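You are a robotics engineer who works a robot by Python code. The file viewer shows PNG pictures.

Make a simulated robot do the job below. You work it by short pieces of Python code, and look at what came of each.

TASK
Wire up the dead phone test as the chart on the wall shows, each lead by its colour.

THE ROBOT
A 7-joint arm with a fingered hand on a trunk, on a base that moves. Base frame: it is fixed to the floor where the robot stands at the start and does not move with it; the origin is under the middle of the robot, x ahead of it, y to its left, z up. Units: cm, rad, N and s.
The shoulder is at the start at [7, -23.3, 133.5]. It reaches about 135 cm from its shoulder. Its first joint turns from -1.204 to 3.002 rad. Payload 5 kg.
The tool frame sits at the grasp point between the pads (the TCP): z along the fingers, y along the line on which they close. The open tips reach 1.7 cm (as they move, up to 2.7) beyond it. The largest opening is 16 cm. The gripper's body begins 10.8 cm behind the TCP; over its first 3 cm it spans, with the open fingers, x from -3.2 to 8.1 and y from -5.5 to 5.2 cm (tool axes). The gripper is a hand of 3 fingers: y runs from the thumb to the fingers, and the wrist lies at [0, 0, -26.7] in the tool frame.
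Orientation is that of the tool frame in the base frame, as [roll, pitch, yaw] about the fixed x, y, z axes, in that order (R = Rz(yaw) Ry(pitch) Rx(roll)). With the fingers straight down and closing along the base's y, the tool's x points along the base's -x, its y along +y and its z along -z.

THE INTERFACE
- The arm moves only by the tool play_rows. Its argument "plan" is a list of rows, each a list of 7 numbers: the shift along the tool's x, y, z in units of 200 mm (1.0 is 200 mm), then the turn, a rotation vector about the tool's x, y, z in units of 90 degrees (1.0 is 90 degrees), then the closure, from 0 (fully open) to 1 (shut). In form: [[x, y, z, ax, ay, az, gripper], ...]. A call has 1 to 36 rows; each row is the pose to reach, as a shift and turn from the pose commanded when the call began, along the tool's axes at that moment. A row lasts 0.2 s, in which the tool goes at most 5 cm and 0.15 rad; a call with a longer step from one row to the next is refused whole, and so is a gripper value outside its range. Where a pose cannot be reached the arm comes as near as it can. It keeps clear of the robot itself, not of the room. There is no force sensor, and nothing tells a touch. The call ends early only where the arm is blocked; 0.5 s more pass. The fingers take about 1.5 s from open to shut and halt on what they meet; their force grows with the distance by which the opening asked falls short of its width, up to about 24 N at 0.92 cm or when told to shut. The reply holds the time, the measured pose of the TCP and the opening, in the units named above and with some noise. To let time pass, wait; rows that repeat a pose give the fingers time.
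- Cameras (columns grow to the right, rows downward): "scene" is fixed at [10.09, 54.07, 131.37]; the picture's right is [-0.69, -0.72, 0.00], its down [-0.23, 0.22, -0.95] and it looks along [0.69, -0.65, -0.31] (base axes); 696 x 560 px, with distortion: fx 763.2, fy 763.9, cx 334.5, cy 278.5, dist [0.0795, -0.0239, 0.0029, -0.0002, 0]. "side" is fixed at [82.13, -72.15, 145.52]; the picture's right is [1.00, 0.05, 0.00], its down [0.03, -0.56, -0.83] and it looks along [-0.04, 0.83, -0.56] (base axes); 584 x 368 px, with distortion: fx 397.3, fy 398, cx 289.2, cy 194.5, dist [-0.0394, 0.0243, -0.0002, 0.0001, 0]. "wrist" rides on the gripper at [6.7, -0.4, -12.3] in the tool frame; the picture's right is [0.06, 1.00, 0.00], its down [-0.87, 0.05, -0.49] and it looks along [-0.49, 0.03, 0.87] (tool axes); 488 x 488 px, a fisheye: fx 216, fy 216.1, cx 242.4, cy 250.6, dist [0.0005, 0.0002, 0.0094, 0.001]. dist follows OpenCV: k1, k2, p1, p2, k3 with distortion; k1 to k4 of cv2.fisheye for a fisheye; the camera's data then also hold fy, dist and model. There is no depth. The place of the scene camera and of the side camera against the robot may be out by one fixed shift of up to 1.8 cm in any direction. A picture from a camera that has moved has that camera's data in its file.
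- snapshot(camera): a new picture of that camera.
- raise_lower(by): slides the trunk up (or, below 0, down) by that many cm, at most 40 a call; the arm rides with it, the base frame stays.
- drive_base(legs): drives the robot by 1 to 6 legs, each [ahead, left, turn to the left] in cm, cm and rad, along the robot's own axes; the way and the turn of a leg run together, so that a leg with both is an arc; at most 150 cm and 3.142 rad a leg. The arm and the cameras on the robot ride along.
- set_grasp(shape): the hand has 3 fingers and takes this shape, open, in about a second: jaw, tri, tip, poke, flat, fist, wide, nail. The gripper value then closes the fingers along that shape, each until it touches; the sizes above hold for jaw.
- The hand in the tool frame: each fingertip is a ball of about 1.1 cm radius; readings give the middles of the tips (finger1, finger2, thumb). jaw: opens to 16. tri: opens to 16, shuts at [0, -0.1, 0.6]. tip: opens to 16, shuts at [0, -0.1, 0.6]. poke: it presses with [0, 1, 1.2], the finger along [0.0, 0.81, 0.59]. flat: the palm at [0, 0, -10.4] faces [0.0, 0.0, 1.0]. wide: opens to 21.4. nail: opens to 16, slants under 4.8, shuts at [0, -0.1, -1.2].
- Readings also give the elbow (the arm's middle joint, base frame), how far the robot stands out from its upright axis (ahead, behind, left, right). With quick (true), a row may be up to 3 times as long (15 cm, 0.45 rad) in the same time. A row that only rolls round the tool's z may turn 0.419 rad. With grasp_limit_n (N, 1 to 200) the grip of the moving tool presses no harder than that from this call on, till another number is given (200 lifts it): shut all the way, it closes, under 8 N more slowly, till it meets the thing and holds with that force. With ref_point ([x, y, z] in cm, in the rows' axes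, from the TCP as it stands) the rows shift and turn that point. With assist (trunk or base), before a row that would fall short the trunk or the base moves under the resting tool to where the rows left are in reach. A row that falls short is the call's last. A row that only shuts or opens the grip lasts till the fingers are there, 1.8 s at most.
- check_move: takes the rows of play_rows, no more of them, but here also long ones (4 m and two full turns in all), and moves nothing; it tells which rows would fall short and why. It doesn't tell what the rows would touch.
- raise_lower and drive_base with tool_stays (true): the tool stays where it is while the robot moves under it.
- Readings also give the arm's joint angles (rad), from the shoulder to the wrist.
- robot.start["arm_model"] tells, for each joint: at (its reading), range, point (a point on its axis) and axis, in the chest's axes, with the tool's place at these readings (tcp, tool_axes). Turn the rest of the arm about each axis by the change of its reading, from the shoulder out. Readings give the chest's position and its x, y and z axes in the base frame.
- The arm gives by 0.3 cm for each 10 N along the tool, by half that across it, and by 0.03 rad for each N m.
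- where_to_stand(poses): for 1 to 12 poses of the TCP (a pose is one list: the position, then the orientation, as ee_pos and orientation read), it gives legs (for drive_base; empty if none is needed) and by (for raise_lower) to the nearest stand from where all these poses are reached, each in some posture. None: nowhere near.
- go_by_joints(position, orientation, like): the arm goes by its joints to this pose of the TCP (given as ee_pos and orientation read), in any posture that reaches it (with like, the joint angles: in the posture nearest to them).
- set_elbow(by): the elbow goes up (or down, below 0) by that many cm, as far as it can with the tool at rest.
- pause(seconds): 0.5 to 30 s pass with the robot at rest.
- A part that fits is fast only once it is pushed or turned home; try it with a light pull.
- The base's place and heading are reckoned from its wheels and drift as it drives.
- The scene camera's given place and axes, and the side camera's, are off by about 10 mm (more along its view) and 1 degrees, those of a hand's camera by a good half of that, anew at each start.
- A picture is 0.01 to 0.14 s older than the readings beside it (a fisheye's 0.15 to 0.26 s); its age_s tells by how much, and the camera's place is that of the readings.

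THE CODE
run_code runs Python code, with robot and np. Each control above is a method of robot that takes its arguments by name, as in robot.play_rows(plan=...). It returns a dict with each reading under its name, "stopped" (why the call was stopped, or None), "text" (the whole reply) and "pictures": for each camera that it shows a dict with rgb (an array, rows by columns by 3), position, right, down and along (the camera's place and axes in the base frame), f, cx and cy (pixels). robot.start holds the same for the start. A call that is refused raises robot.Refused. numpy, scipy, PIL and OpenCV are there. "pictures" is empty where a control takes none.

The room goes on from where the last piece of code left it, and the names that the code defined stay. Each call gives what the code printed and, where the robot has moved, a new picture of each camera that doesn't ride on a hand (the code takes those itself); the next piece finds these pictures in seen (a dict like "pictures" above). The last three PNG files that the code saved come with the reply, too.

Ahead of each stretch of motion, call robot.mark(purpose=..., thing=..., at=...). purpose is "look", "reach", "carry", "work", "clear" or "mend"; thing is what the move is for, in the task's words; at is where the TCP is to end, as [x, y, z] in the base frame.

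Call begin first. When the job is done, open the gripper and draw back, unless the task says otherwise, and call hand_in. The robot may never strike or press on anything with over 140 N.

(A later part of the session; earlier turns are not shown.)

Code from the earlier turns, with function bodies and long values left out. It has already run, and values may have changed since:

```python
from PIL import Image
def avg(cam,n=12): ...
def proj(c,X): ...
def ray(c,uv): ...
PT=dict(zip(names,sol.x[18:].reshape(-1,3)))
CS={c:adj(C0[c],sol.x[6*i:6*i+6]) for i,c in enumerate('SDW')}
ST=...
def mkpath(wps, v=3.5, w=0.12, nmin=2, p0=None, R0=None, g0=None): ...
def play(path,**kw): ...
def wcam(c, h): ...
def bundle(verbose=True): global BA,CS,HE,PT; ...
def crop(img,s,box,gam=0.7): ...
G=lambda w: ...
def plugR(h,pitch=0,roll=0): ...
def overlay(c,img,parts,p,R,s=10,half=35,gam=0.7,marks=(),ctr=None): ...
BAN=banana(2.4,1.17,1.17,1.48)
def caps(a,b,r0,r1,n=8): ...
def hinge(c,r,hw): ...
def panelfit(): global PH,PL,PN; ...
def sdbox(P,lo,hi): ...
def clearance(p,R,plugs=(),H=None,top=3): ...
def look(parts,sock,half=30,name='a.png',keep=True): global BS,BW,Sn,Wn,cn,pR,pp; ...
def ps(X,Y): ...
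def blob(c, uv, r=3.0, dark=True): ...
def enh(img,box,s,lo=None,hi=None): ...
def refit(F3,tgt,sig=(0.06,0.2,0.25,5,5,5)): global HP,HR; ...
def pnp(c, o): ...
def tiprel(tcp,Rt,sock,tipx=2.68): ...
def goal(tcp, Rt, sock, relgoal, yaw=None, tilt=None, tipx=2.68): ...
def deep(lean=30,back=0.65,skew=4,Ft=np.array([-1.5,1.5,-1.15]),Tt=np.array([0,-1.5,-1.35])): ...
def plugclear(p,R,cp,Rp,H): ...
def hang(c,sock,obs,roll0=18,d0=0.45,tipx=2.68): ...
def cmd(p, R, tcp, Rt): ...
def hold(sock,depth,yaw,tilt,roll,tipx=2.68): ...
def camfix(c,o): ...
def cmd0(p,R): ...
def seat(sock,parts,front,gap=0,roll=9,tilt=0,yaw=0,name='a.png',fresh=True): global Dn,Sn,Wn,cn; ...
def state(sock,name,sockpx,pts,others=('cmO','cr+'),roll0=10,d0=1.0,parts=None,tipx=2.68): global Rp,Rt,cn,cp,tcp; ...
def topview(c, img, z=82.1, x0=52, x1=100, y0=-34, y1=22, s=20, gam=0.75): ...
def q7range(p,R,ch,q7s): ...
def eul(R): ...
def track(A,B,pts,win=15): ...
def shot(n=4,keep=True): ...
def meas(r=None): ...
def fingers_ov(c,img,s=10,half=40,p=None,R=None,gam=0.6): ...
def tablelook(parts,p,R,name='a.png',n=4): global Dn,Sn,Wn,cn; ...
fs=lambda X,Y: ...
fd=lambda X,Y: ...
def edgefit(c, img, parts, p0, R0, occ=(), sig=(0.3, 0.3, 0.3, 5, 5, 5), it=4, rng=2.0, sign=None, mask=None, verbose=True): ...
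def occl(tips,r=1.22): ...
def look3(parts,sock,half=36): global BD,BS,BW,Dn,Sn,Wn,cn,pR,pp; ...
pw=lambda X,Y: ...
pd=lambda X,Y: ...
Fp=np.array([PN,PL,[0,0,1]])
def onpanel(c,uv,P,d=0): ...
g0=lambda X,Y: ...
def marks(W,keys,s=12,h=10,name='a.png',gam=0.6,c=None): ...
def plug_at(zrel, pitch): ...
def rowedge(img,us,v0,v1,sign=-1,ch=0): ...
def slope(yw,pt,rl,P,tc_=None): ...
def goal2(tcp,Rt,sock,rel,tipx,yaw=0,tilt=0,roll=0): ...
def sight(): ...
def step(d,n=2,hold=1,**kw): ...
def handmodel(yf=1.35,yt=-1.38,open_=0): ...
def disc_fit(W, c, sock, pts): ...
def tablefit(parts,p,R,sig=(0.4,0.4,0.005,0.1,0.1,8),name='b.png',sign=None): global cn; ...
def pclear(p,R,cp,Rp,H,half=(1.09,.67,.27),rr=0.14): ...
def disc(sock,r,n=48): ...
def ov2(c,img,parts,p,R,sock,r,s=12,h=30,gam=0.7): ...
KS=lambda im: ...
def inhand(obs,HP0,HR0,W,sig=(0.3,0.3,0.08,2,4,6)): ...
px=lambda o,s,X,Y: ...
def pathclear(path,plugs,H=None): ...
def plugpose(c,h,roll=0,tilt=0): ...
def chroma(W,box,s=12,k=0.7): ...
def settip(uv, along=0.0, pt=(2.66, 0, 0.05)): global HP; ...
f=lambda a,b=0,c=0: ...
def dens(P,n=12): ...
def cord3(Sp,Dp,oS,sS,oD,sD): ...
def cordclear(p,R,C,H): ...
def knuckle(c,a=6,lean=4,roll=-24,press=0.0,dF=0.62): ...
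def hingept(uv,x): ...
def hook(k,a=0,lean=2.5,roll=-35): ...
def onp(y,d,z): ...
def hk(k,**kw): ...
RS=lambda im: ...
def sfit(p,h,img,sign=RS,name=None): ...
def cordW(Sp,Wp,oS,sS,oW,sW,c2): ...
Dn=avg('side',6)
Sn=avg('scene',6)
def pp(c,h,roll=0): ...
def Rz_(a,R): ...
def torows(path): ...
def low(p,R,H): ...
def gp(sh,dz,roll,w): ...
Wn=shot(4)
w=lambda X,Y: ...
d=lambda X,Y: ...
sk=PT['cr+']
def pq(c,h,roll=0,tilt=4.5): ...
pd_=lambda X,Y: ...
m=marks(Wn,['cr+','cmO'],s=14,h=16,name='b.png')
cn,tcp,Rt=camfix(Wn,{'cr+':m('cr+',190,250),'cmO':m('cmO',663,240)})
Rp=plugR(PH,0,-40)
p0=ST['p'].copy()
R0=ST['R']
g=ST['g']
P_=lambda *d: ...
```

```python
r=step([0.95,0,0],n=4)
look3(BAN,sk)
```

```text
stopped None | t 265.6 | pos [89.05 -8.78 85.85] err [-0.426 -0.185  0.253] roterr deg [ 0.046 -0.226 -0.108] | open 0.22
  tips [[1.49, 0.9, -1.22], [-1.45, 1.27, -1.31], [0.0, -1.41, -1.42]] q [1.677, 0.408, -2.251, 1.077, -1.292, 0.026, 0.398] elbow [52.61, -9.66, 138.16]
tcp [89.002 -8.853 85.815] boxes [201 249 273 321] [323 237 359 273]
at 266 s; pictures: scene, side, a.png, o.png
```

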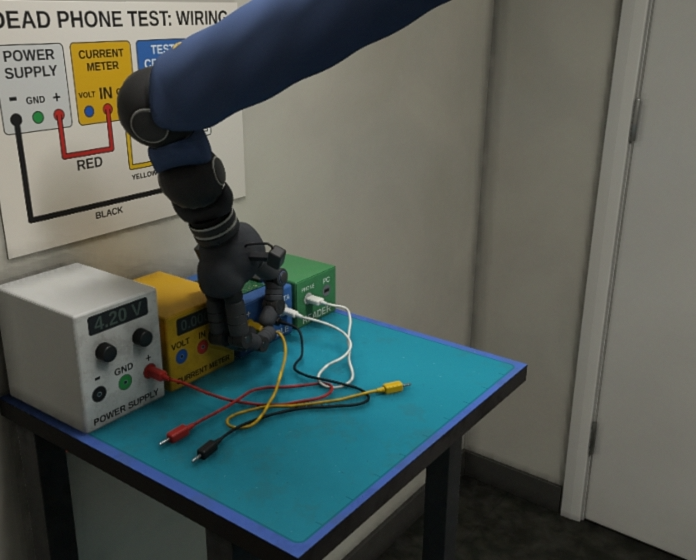

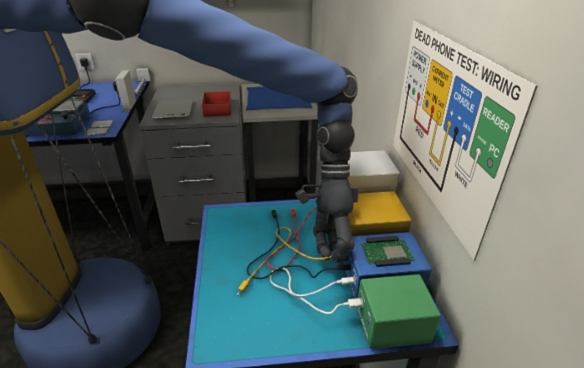

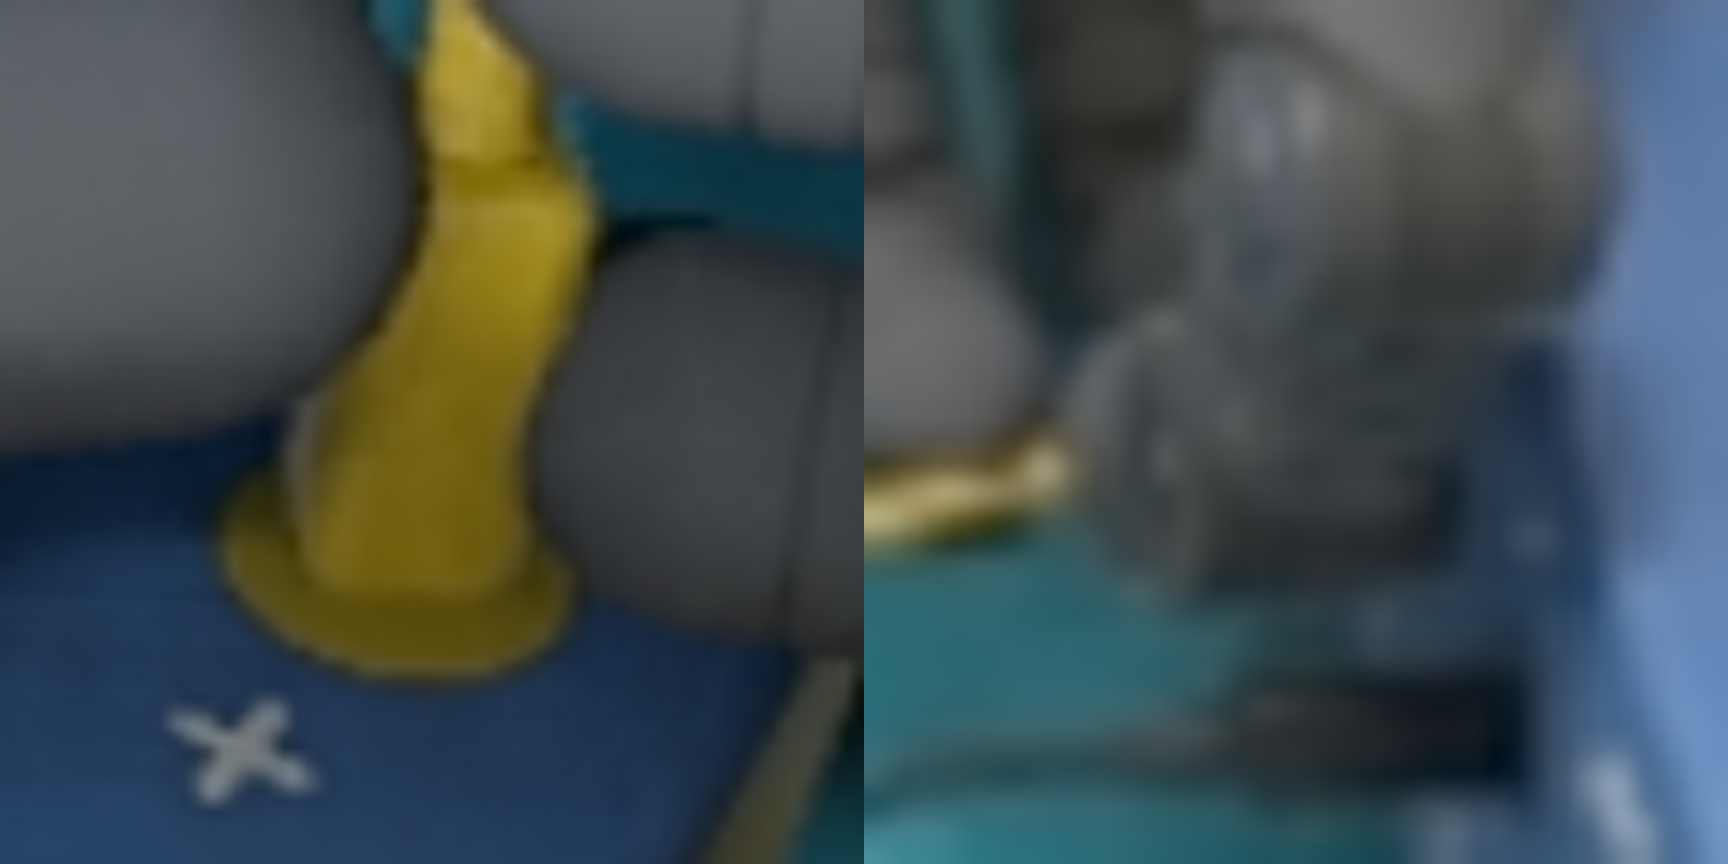

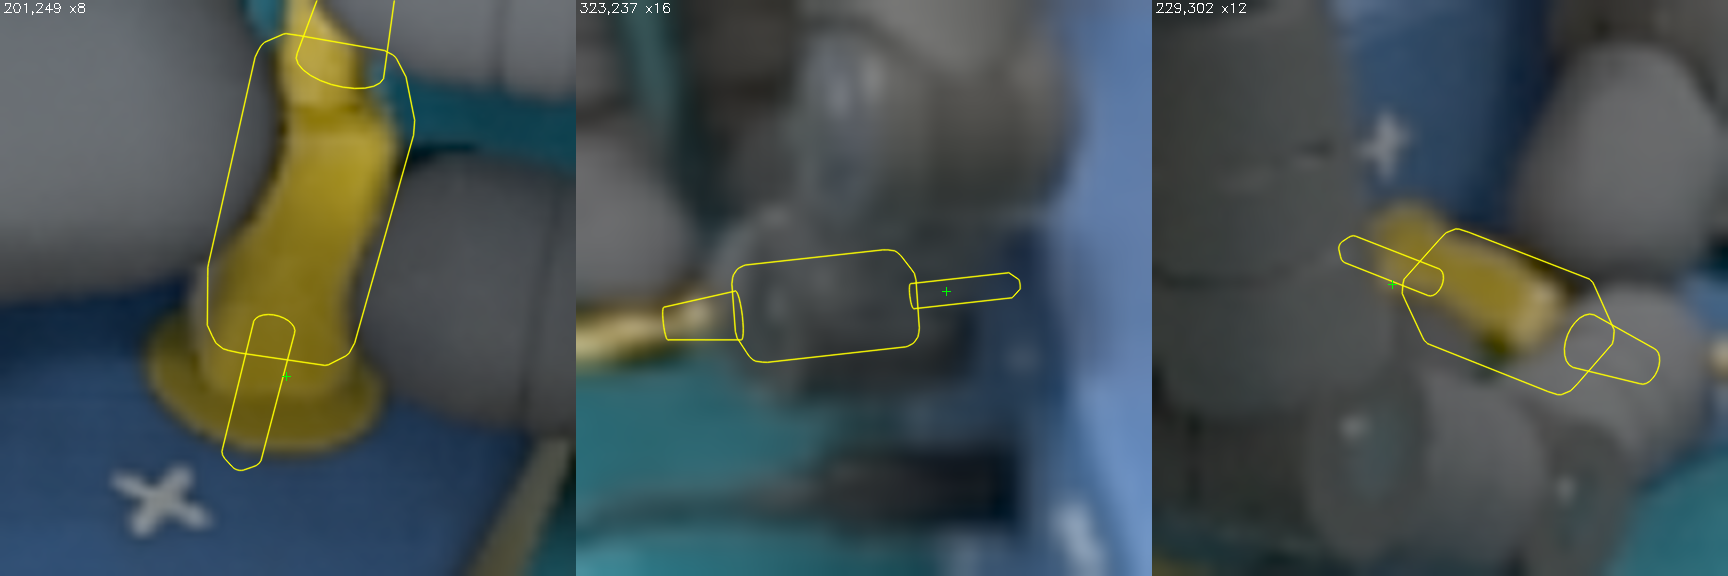

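```python
r=step([0.4,0,0],n=2)
look3(BAN,sk)
```

```text
stopped None | t 266.4 | pos [89.1  -8.8  85.86] err [-0.772 -0.266  0.263] roterr deg [ 0.172 -0.251 -0.061] | open 0.22
  tips [[1.49, 0.9, -1.22], [-1.45, 1.27, -1.31], [0.0, -1.41, -1.42]] q [1.674, 0.405, -2.251, 1.068, -1.29, 0.03, 0.391] elbow [52.88, -9.25, 137.72]
tcp [89.051 -8.871 85.814] boxes [201 248 273 320] [323 237 359 273]
at 266 s; pictures: scene, side, a.png, o.png
```

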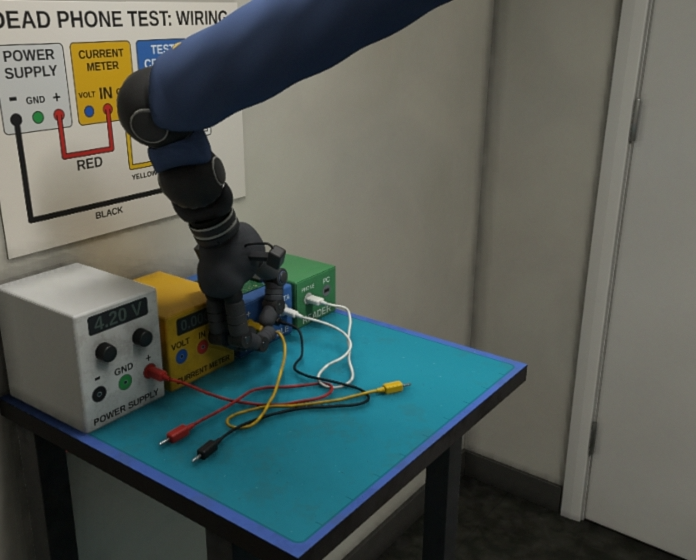

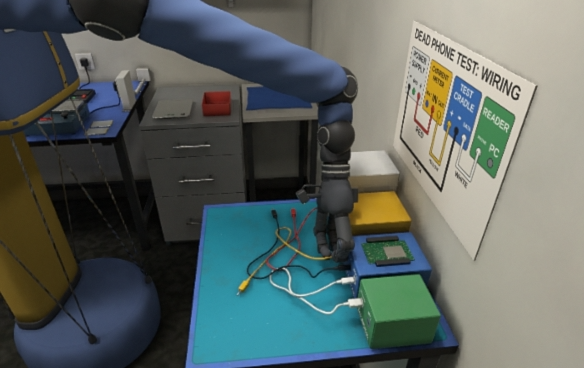

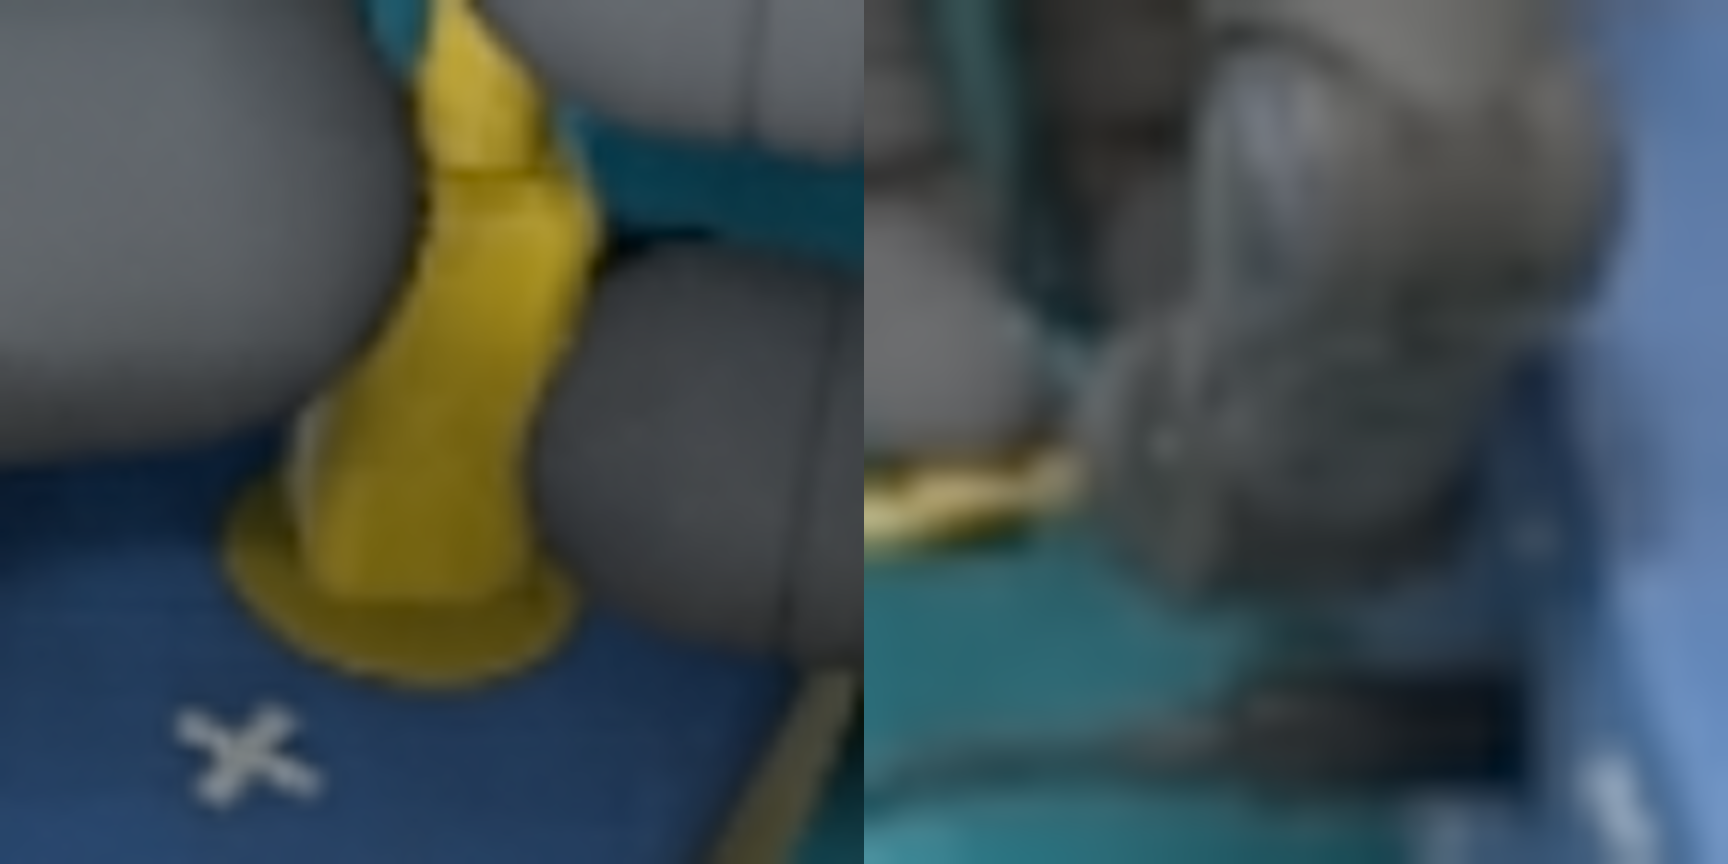

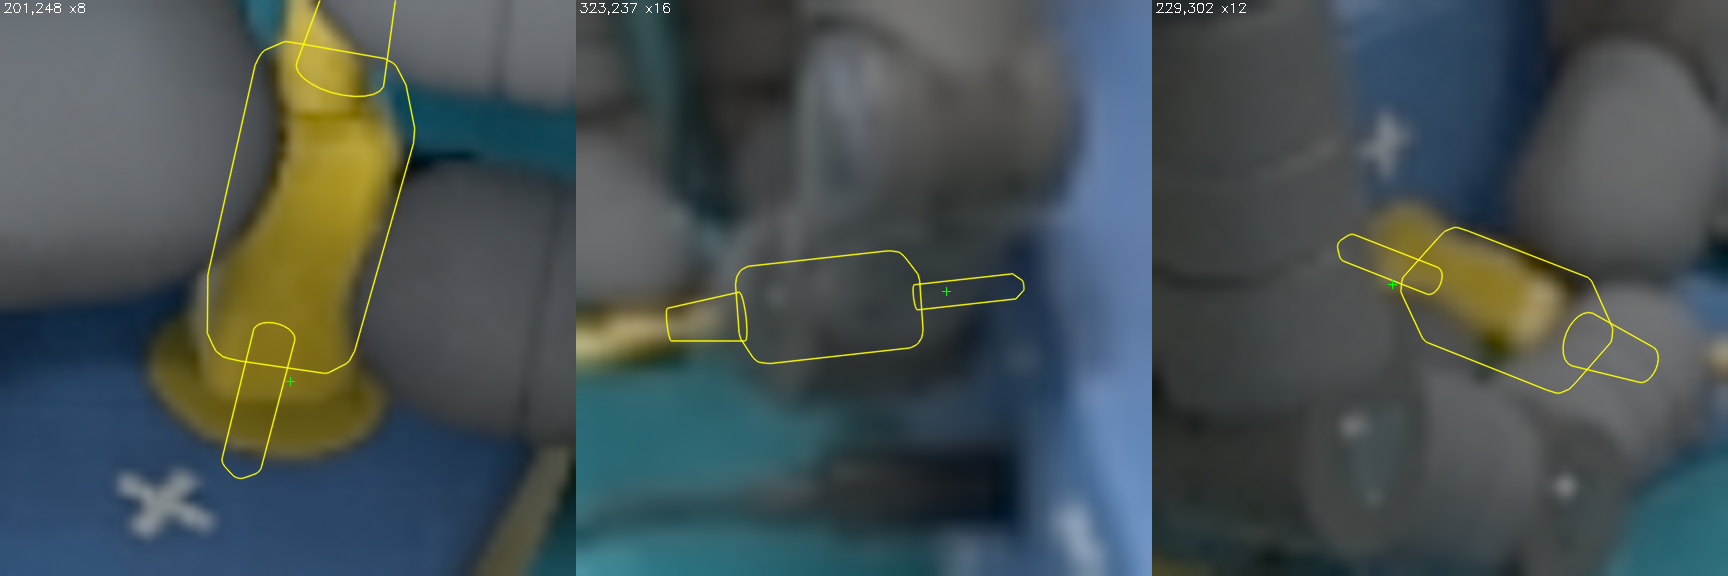

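```python
p0=ST['p'].copy(); R0=ST['R']
P_=lambda *d:p0+Fp.T@np.array(d,float)
robot.mark(purpose='work',thing='yellow lead, light pull on the plug in the cradle + socket',at=[float(x) for x in P_(-1.05,0,0)])
r=play([(P_(-0.4,0,0),R0,1.0),(P_(-0.7,0,0),R0,G(0.1)),(P_(-0.9,0,0),R0,G(0.1)),(P_(-1.05,0,0),R0,G(0.1)),(P_(-1.05,0,0),R0,G(0.1))],grasp_limit_n=7)
look3(BAN,sk)
m=marks(Wn,['cr+','cmO'],s=14,h=16,name='b.png')
```

```text
stopped None | t 267.8 | pos [88.91 -8.67 85.78] err [0.076 0.023 0.183] roterr deg [ 0.227 -0.236 -0.181] | open 0.19
  tips [[1.45, 0.81, -1.11], [-1.51, 1.27, -1.09], [-0.02, -1.47, -1.28]] q [1.688, 0.41, -2.267, 1.094, -1.281, 0.035, 0.412] elbow [52.97, -9.92, 138.32]
tcp [88.899 -8.702 85.825] boxes [200 249 272 321] [323 236 359 272]
at 268 s; pictures: scene, side, a.png, o.png, b.png
```

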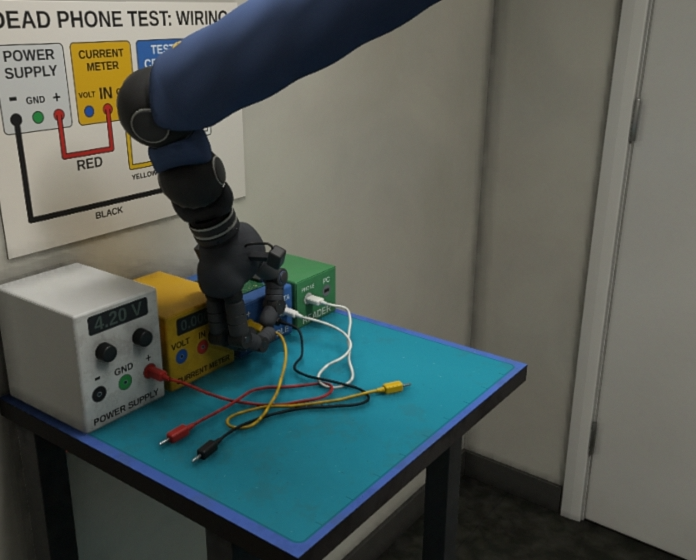

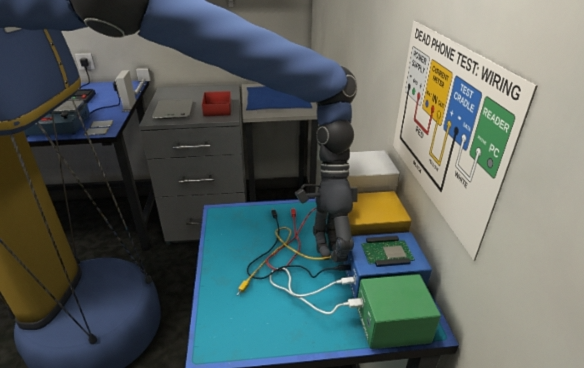

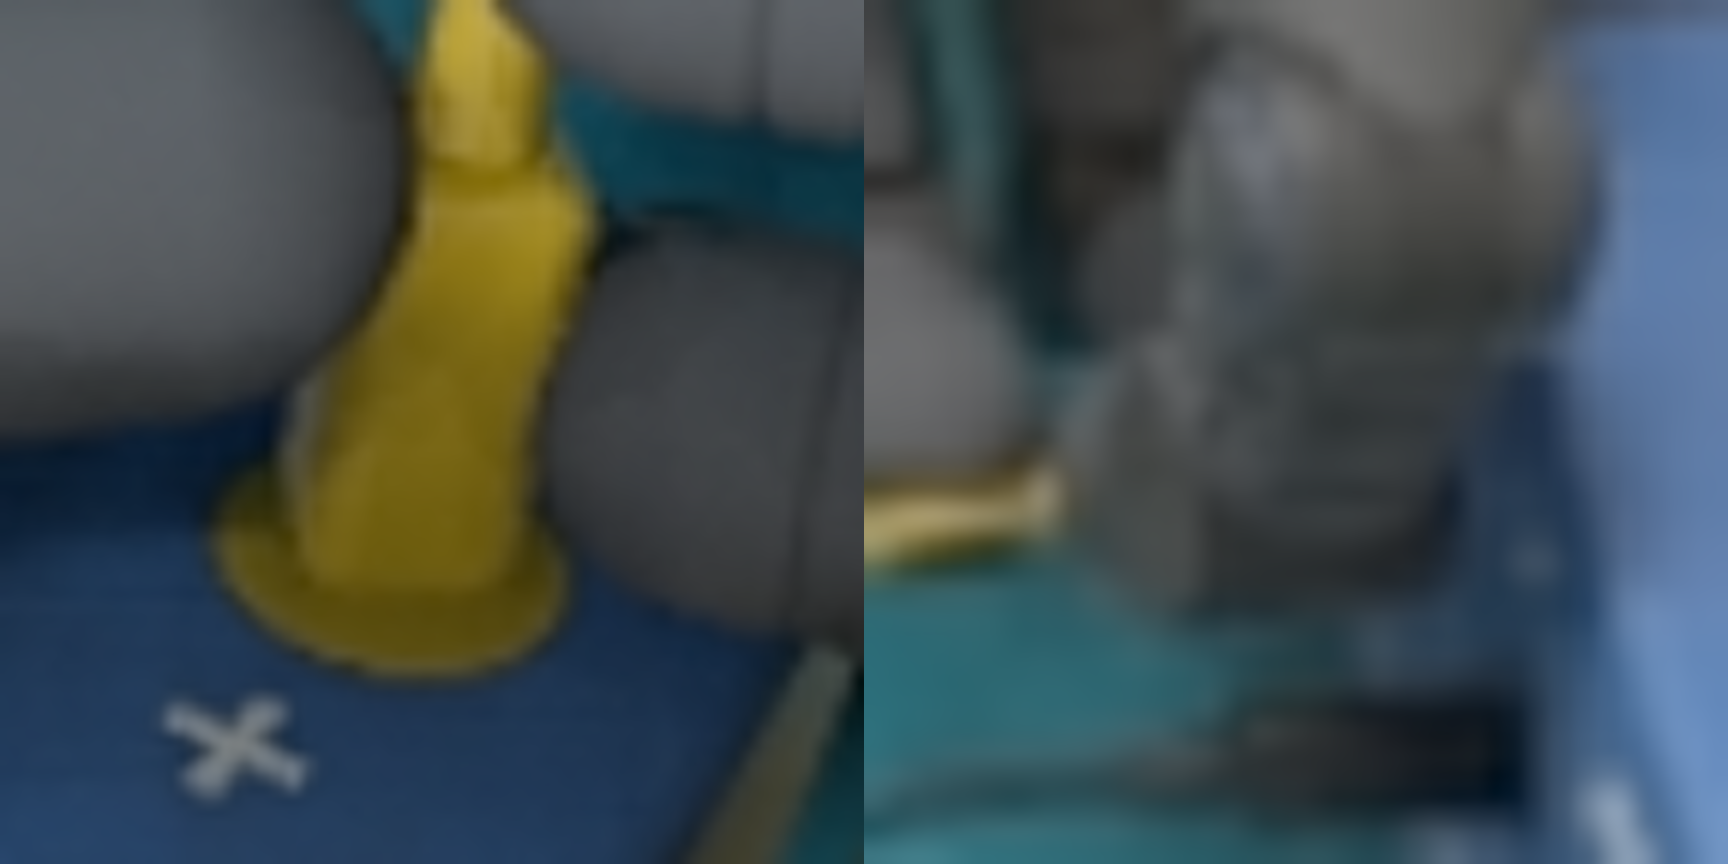

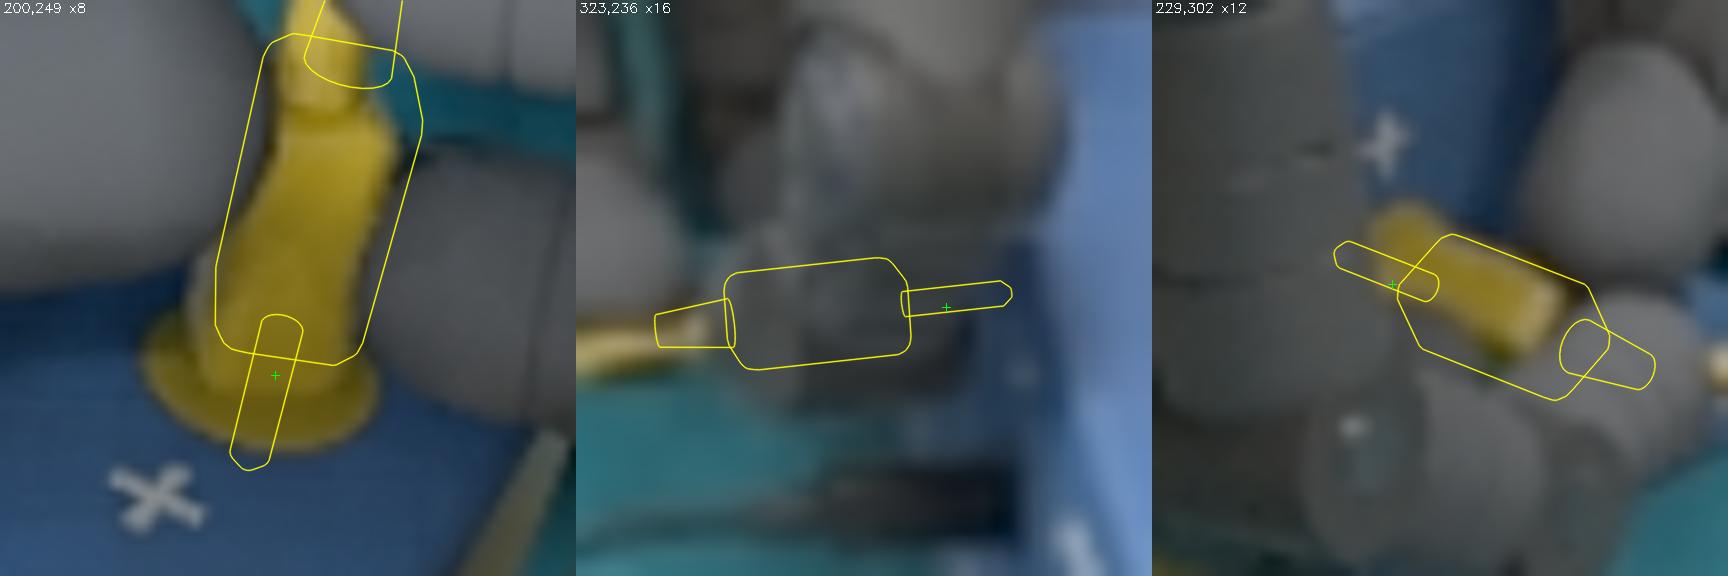

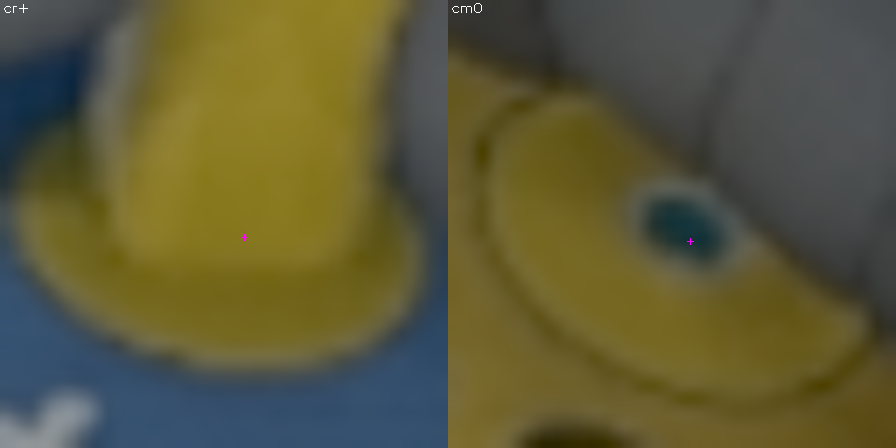

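```python
cn,tcp,Rt=camfix(Wn,{'cr+':m('cr+',225,222),'cmO':m('cmO',685,230)})
print(clearance(tcp,Rt,plugs=('cr-','crD'),H=handmodel(open_=0.0),top=4))
Rp=plugR(PH,0,-42)
a=np.hstack([overlay(cn,Wn['f32'],BAN,sk-Rp[:,0]*(1.2+gap),Rp,10,30,ctr=sk-PN*1.2) for gap in(0,0.15,0.3)])
b=np.hstack([overlay(CS['S'],Sn['f32'],BAN,sk-Rp[:,0]*(1.2+gap),Rp,15,20,0.55,ctr=sk-PN*1.2) for gap in(0,0.15,0.3)])
Image.fromarray(np.vstack([a,b])).save('a.png')
Image.fromarray(np.hstack([topview(CS['S'],Sn['f32'],z=82.3,x0=60,x1=96,y0=-24,y1=22,s=20),topview(CS['D'],Dn['f32'],z=82.3,x0=60,x1=96,y0=-24,y1=22,s=20)])).save('b.png')
```

```text
shift [ 0.08  0.08 -0.06] res [ 0.9  0.2 -0.7 -0. ]
[(0.38, 'Tdist', 'plug cr-'), (0.39, 'Fprox', 'cm'), (0.43, 'Fdist', 'cr'), (0.59, 'Fmid', 'cm')]
at 268 s; pictures: a.png, b.png
```

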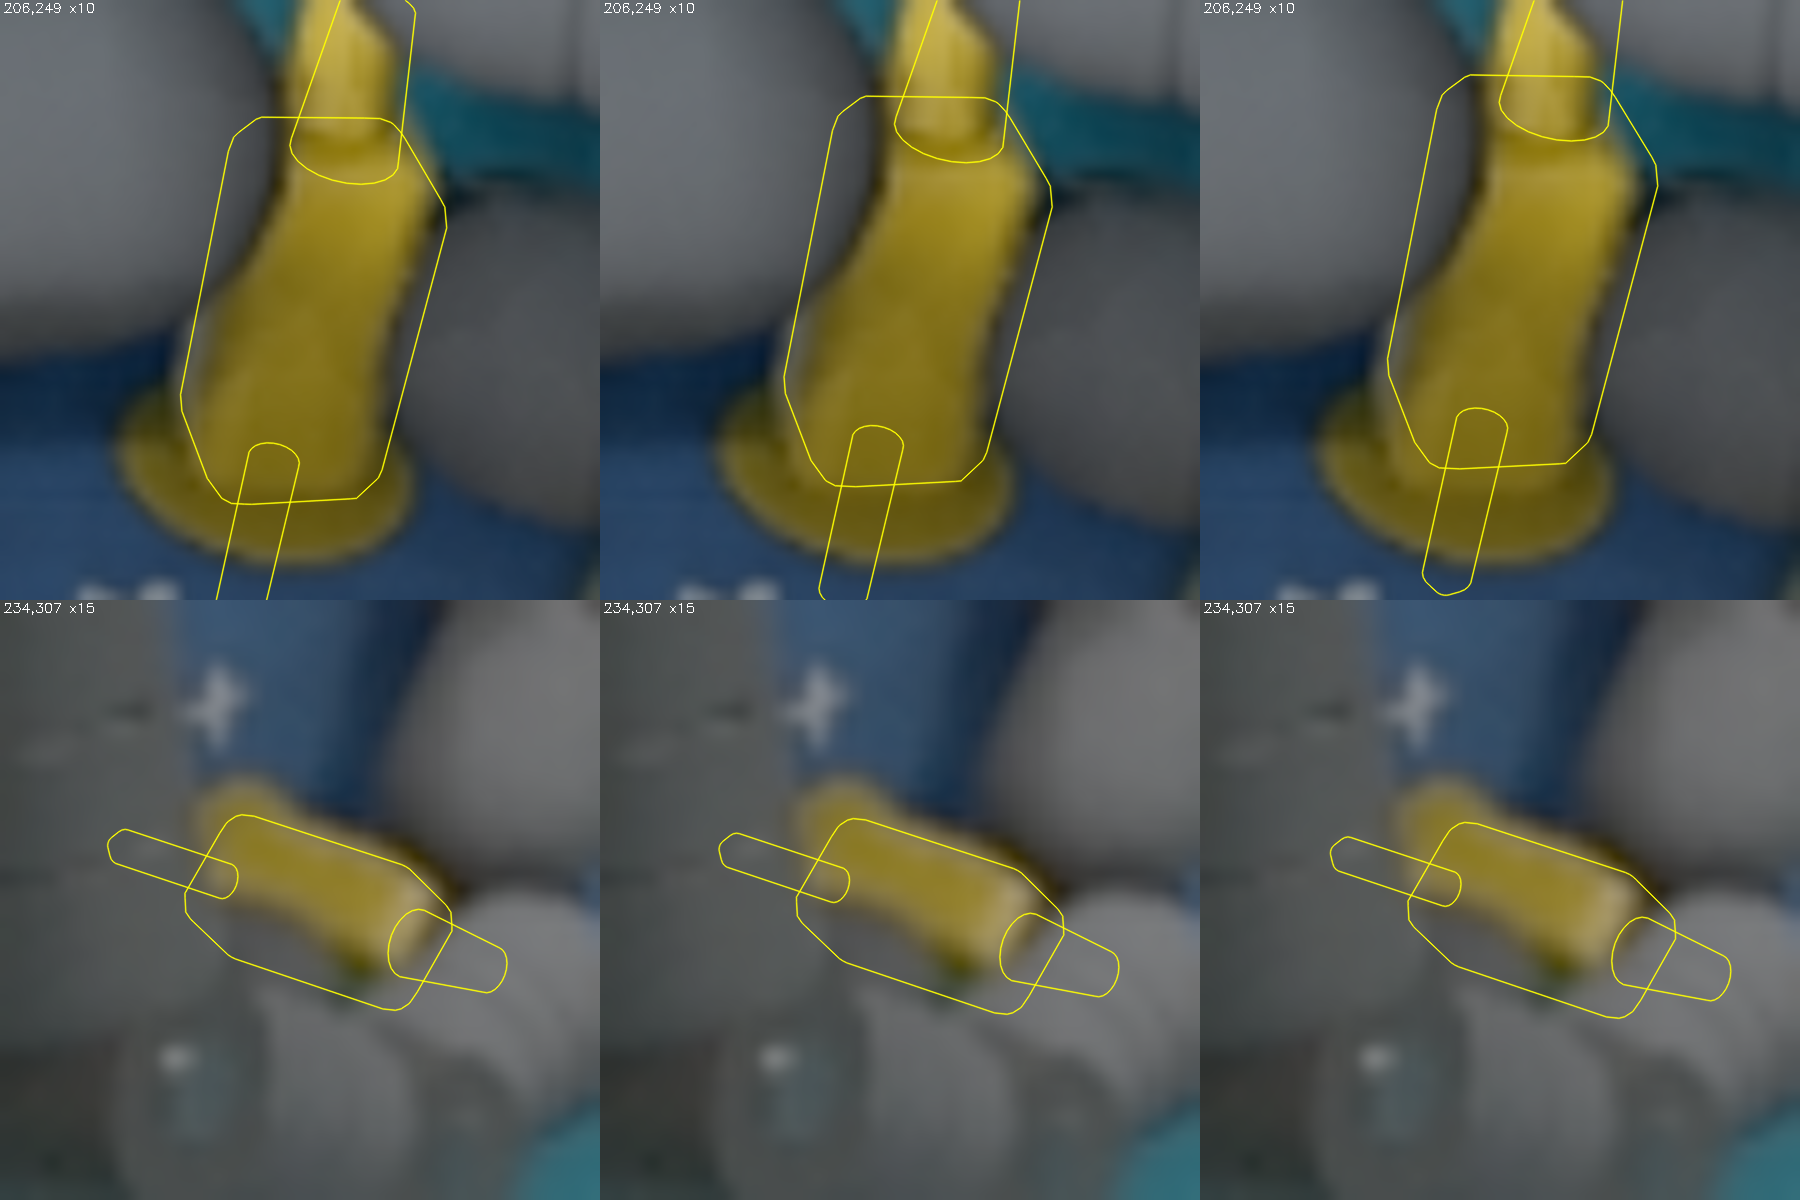

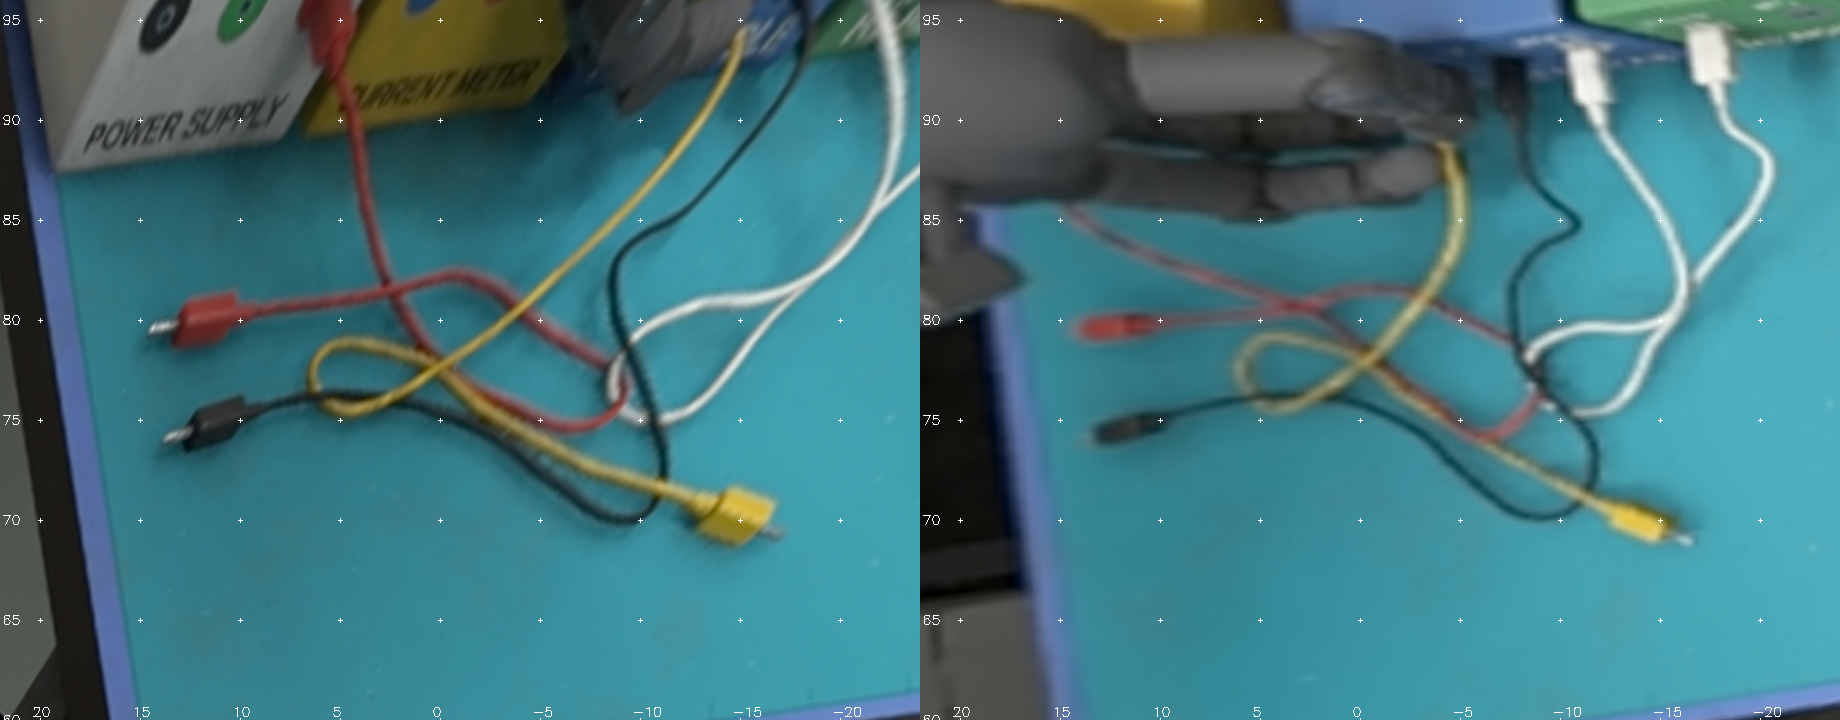

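```python
p0=ST['p'].copy(); R0=ST['R']
w1=p0-R0[:,2]*1.5-PN*0.3; w2=p0-R0[:,2]*3.8-PN*2.0
path=[(p0+PN*0.1,R0,G(0.9)),(p0+PN*0.05,R0,G(1.5))]+mkpath([(w1,R0,G(1.6)),(w2,R0,G(1.6))],v=1.5,g0=G(1.5))
pathclear([(p+(tcp-ST['p']),R,g) for p,R,g in path],('cr-','crD'),H=handmodel(open_=0.55))
robot.mark(purpose='clear',thing='yellow lead, plug in the cradle + socket',at=[float(x) for x in w2])
r=play(path,grasp_limit_n=16)
Wn=shot(5); Sn=avg('scene',6); Dn=avg('side',10); cn=wcam(Wn,HE)
u=proj(cn,(PT['cr+']+PT['cr-'])/2-PN*1.5)[0].astype(int)
Image.fromarray(crop(Wn['f32'],10,(u[0]-70,u[1]-45,u[0]+70,u[1]+45))).save('a.png')
def both(c,img,s,h,gam):
    im=None; ctr=(PT['cr+']+PT['cr-'])/2-PN*1.5
    parts=[P@plugR(PH,0,ro).T+PT[k]-PN*1.2 for k,ro in(('cr+',-42),('cr-',-29)) for P in BAN]
    return np.vstack([overlay(c,img,parts,np.zeros(3),np.eye(3),s,h,gam,ctr=ctr),overlay(c,img,[],np.zeros(3),np.eye(3),s,h,gam,ctr=ctr)])
Image.fromarray(np.hstack([both(CS['S'],Sn['f32'],12,28,0.55),both(CS['D'],Dn['f32'],21,16,0.55)])).save('b.png')
```

```text
0 [89.1 -8.6 85.8] [(0.3, 'Fprox', 'cm')]
1 [89.  -8.6 85.8] [(0.34, 'Fprox', 'cm')]
2 [88.9 -8.4 86.3] [(0.46, 'Fprox', 'cm')]
3 [88.4 -7.9 87.7] [(0.99, 'Fdist', 'cm')]
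4 [87.4 -7.5 88.8] [(1.91, 'Fdist', 'cm')]
5 [86.9 -7.4 89.2] [(2.37, 'Fdist', 'cm')]
stopped None | t 269.8 | pos [86.67 -7.41 89.29] err [-0.094  0.017  0.233] roterr deg [ 0.257 -0.346 -0.066] | open 1.56
  tips [[1.53, 1.92, -1.12], [-1.53, 1.81, -1.2], [-0.02, -2.0, -1.37]] q [1.742, 0.445, -2.241, 1.21, -1.33, 0.014, 0.463] elbow [51.88, -11.3, 141.18]
at 270 s; pictures: scene, side, a.png, b.png
```

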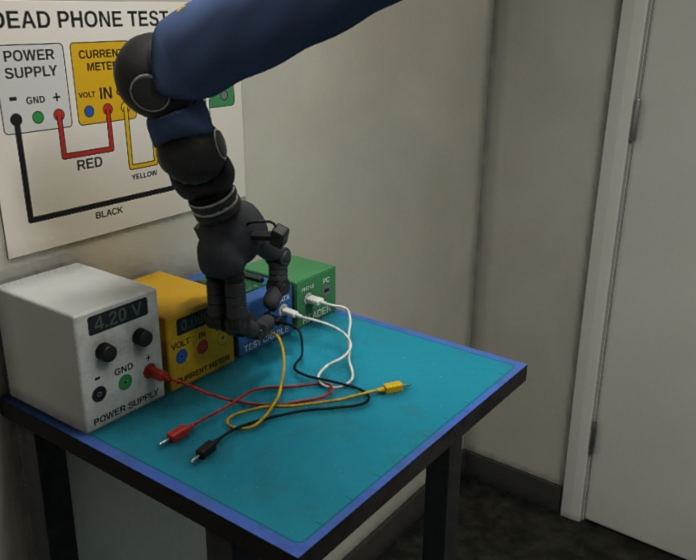

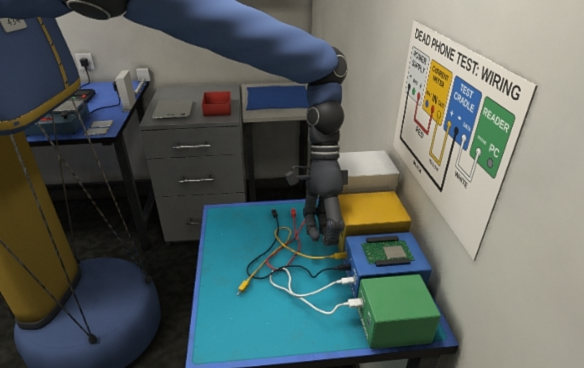

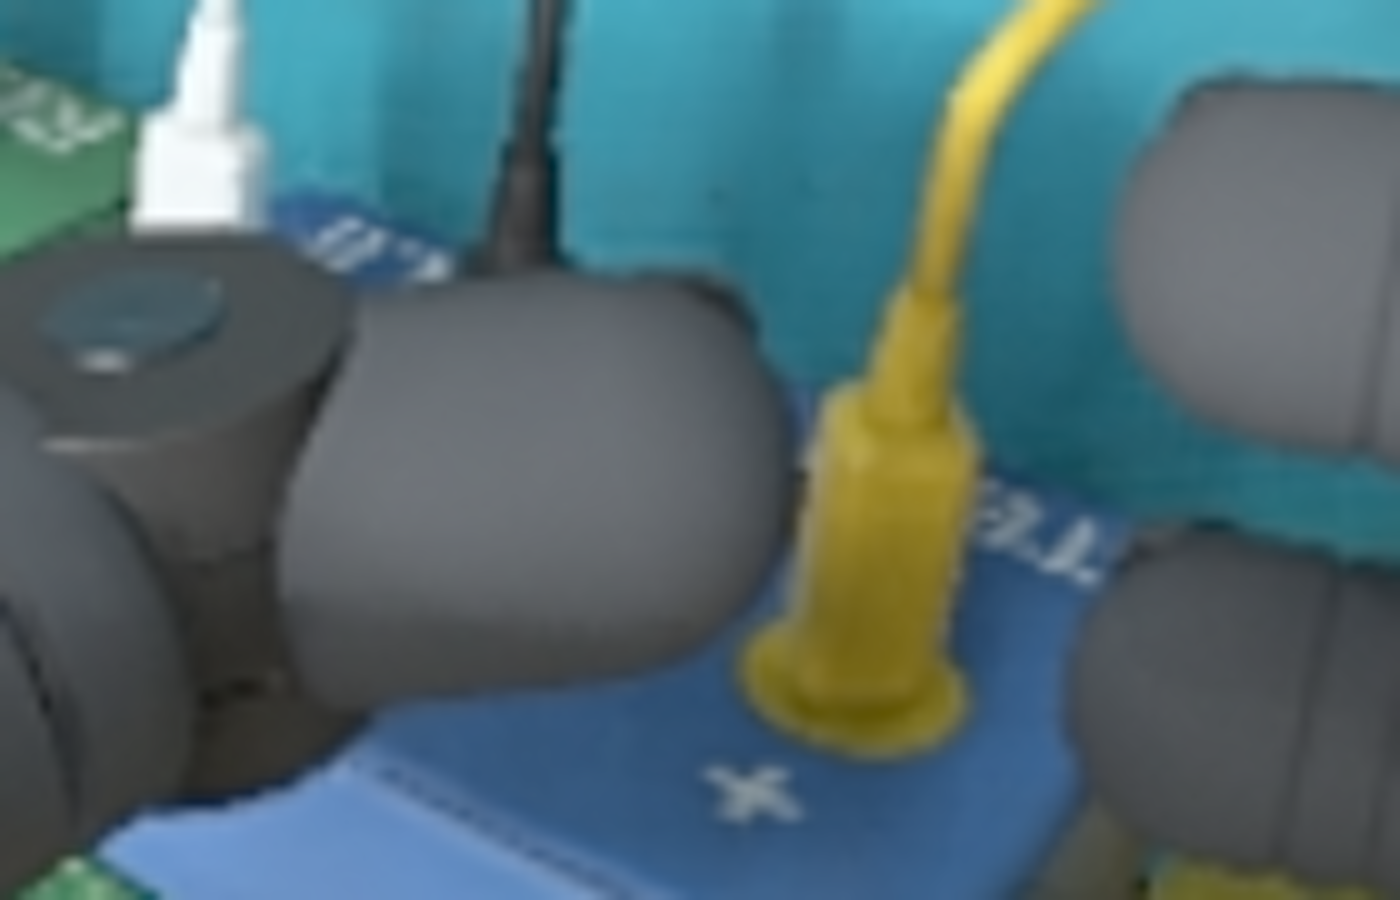

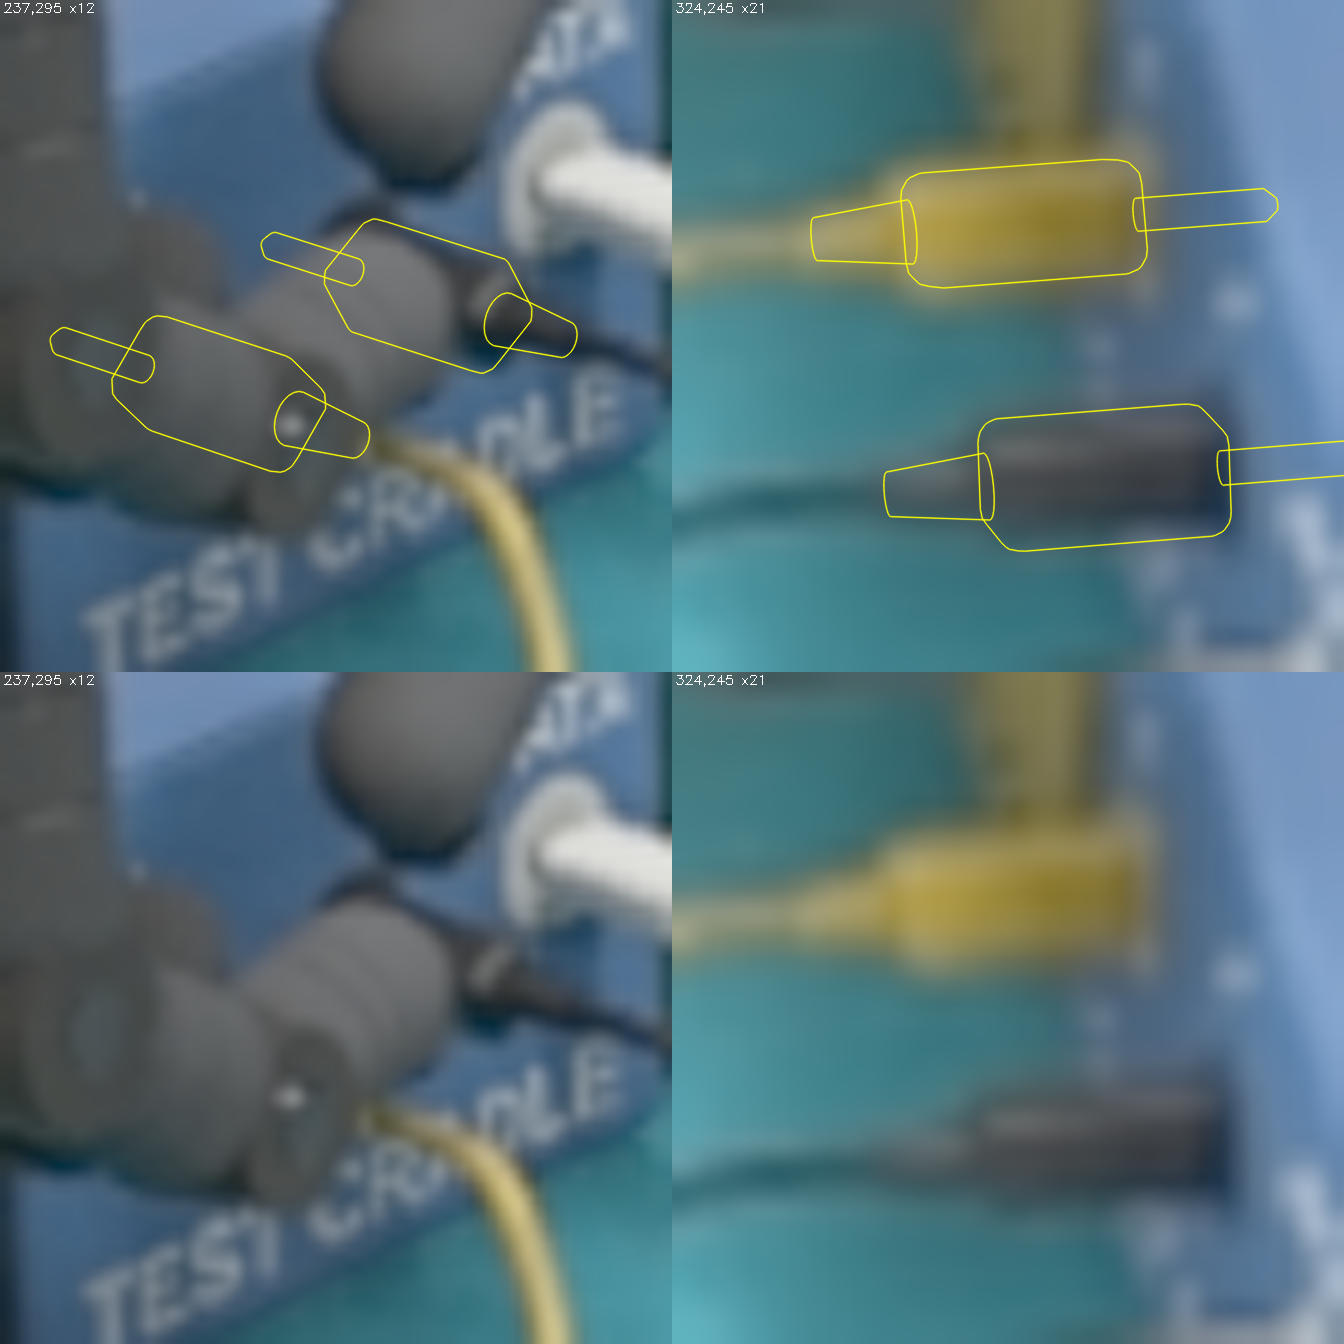

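```python
o_=(u[0]-70,u[1]-45); w_=lambda X,Y:px(o_,10,X,Y)
cq,tq,Rq=camfix(Wn,{'cr+':w_(852,683)})
def onaxis(c,uv,k):
    d=ray(c,uv); t=np.linalg.lstsq(np.c_[d,PN],PT[k]-c['position'],rcond=None)[0]; q=c['position']+d*t[0]; return round(t[1],2),(Fp@(q-PT[k])).round(2)
print('y2 relief end',onaxis(cq,w_(935,292),'cr+'),'k1 relief end',onaxis(cq,w_(533,148),'cr-'))
parts=[P@plugR(PH,0,ro).T+PT[k]-PN*1.2 for k,ro in(('cr+',-42),('cr-',-29)) for P in BAN]
Image.fromarray(overlay(cq,Wn['f32'],parts,np.zeros(3),np.eye(3),12,45,0.7,ctr=(PT['cr+']+PT['cr-'])/2-PN*1.5)).save('a.png')
print([ (P[:,0].min().round(2),P[:,0].max().round(2)) for P in BAN])
```

```text
shift [ 0.003  0.132 -0.028] res [0.4 0.2]
y2 relief end (np.float64(3.8), array([-3.8 , -0.03,  0.01])) k1 relief end (np.float64(3.73), array([-3.73, -0.05,  0.03]))
[(np.float64(-1.2), np.float64(1.2)), (np.float64(1.2), np.float64(2.68)), (np.float64(-2.2), np.float64(-1.2))]
at 270 s; pictures: a.png
```

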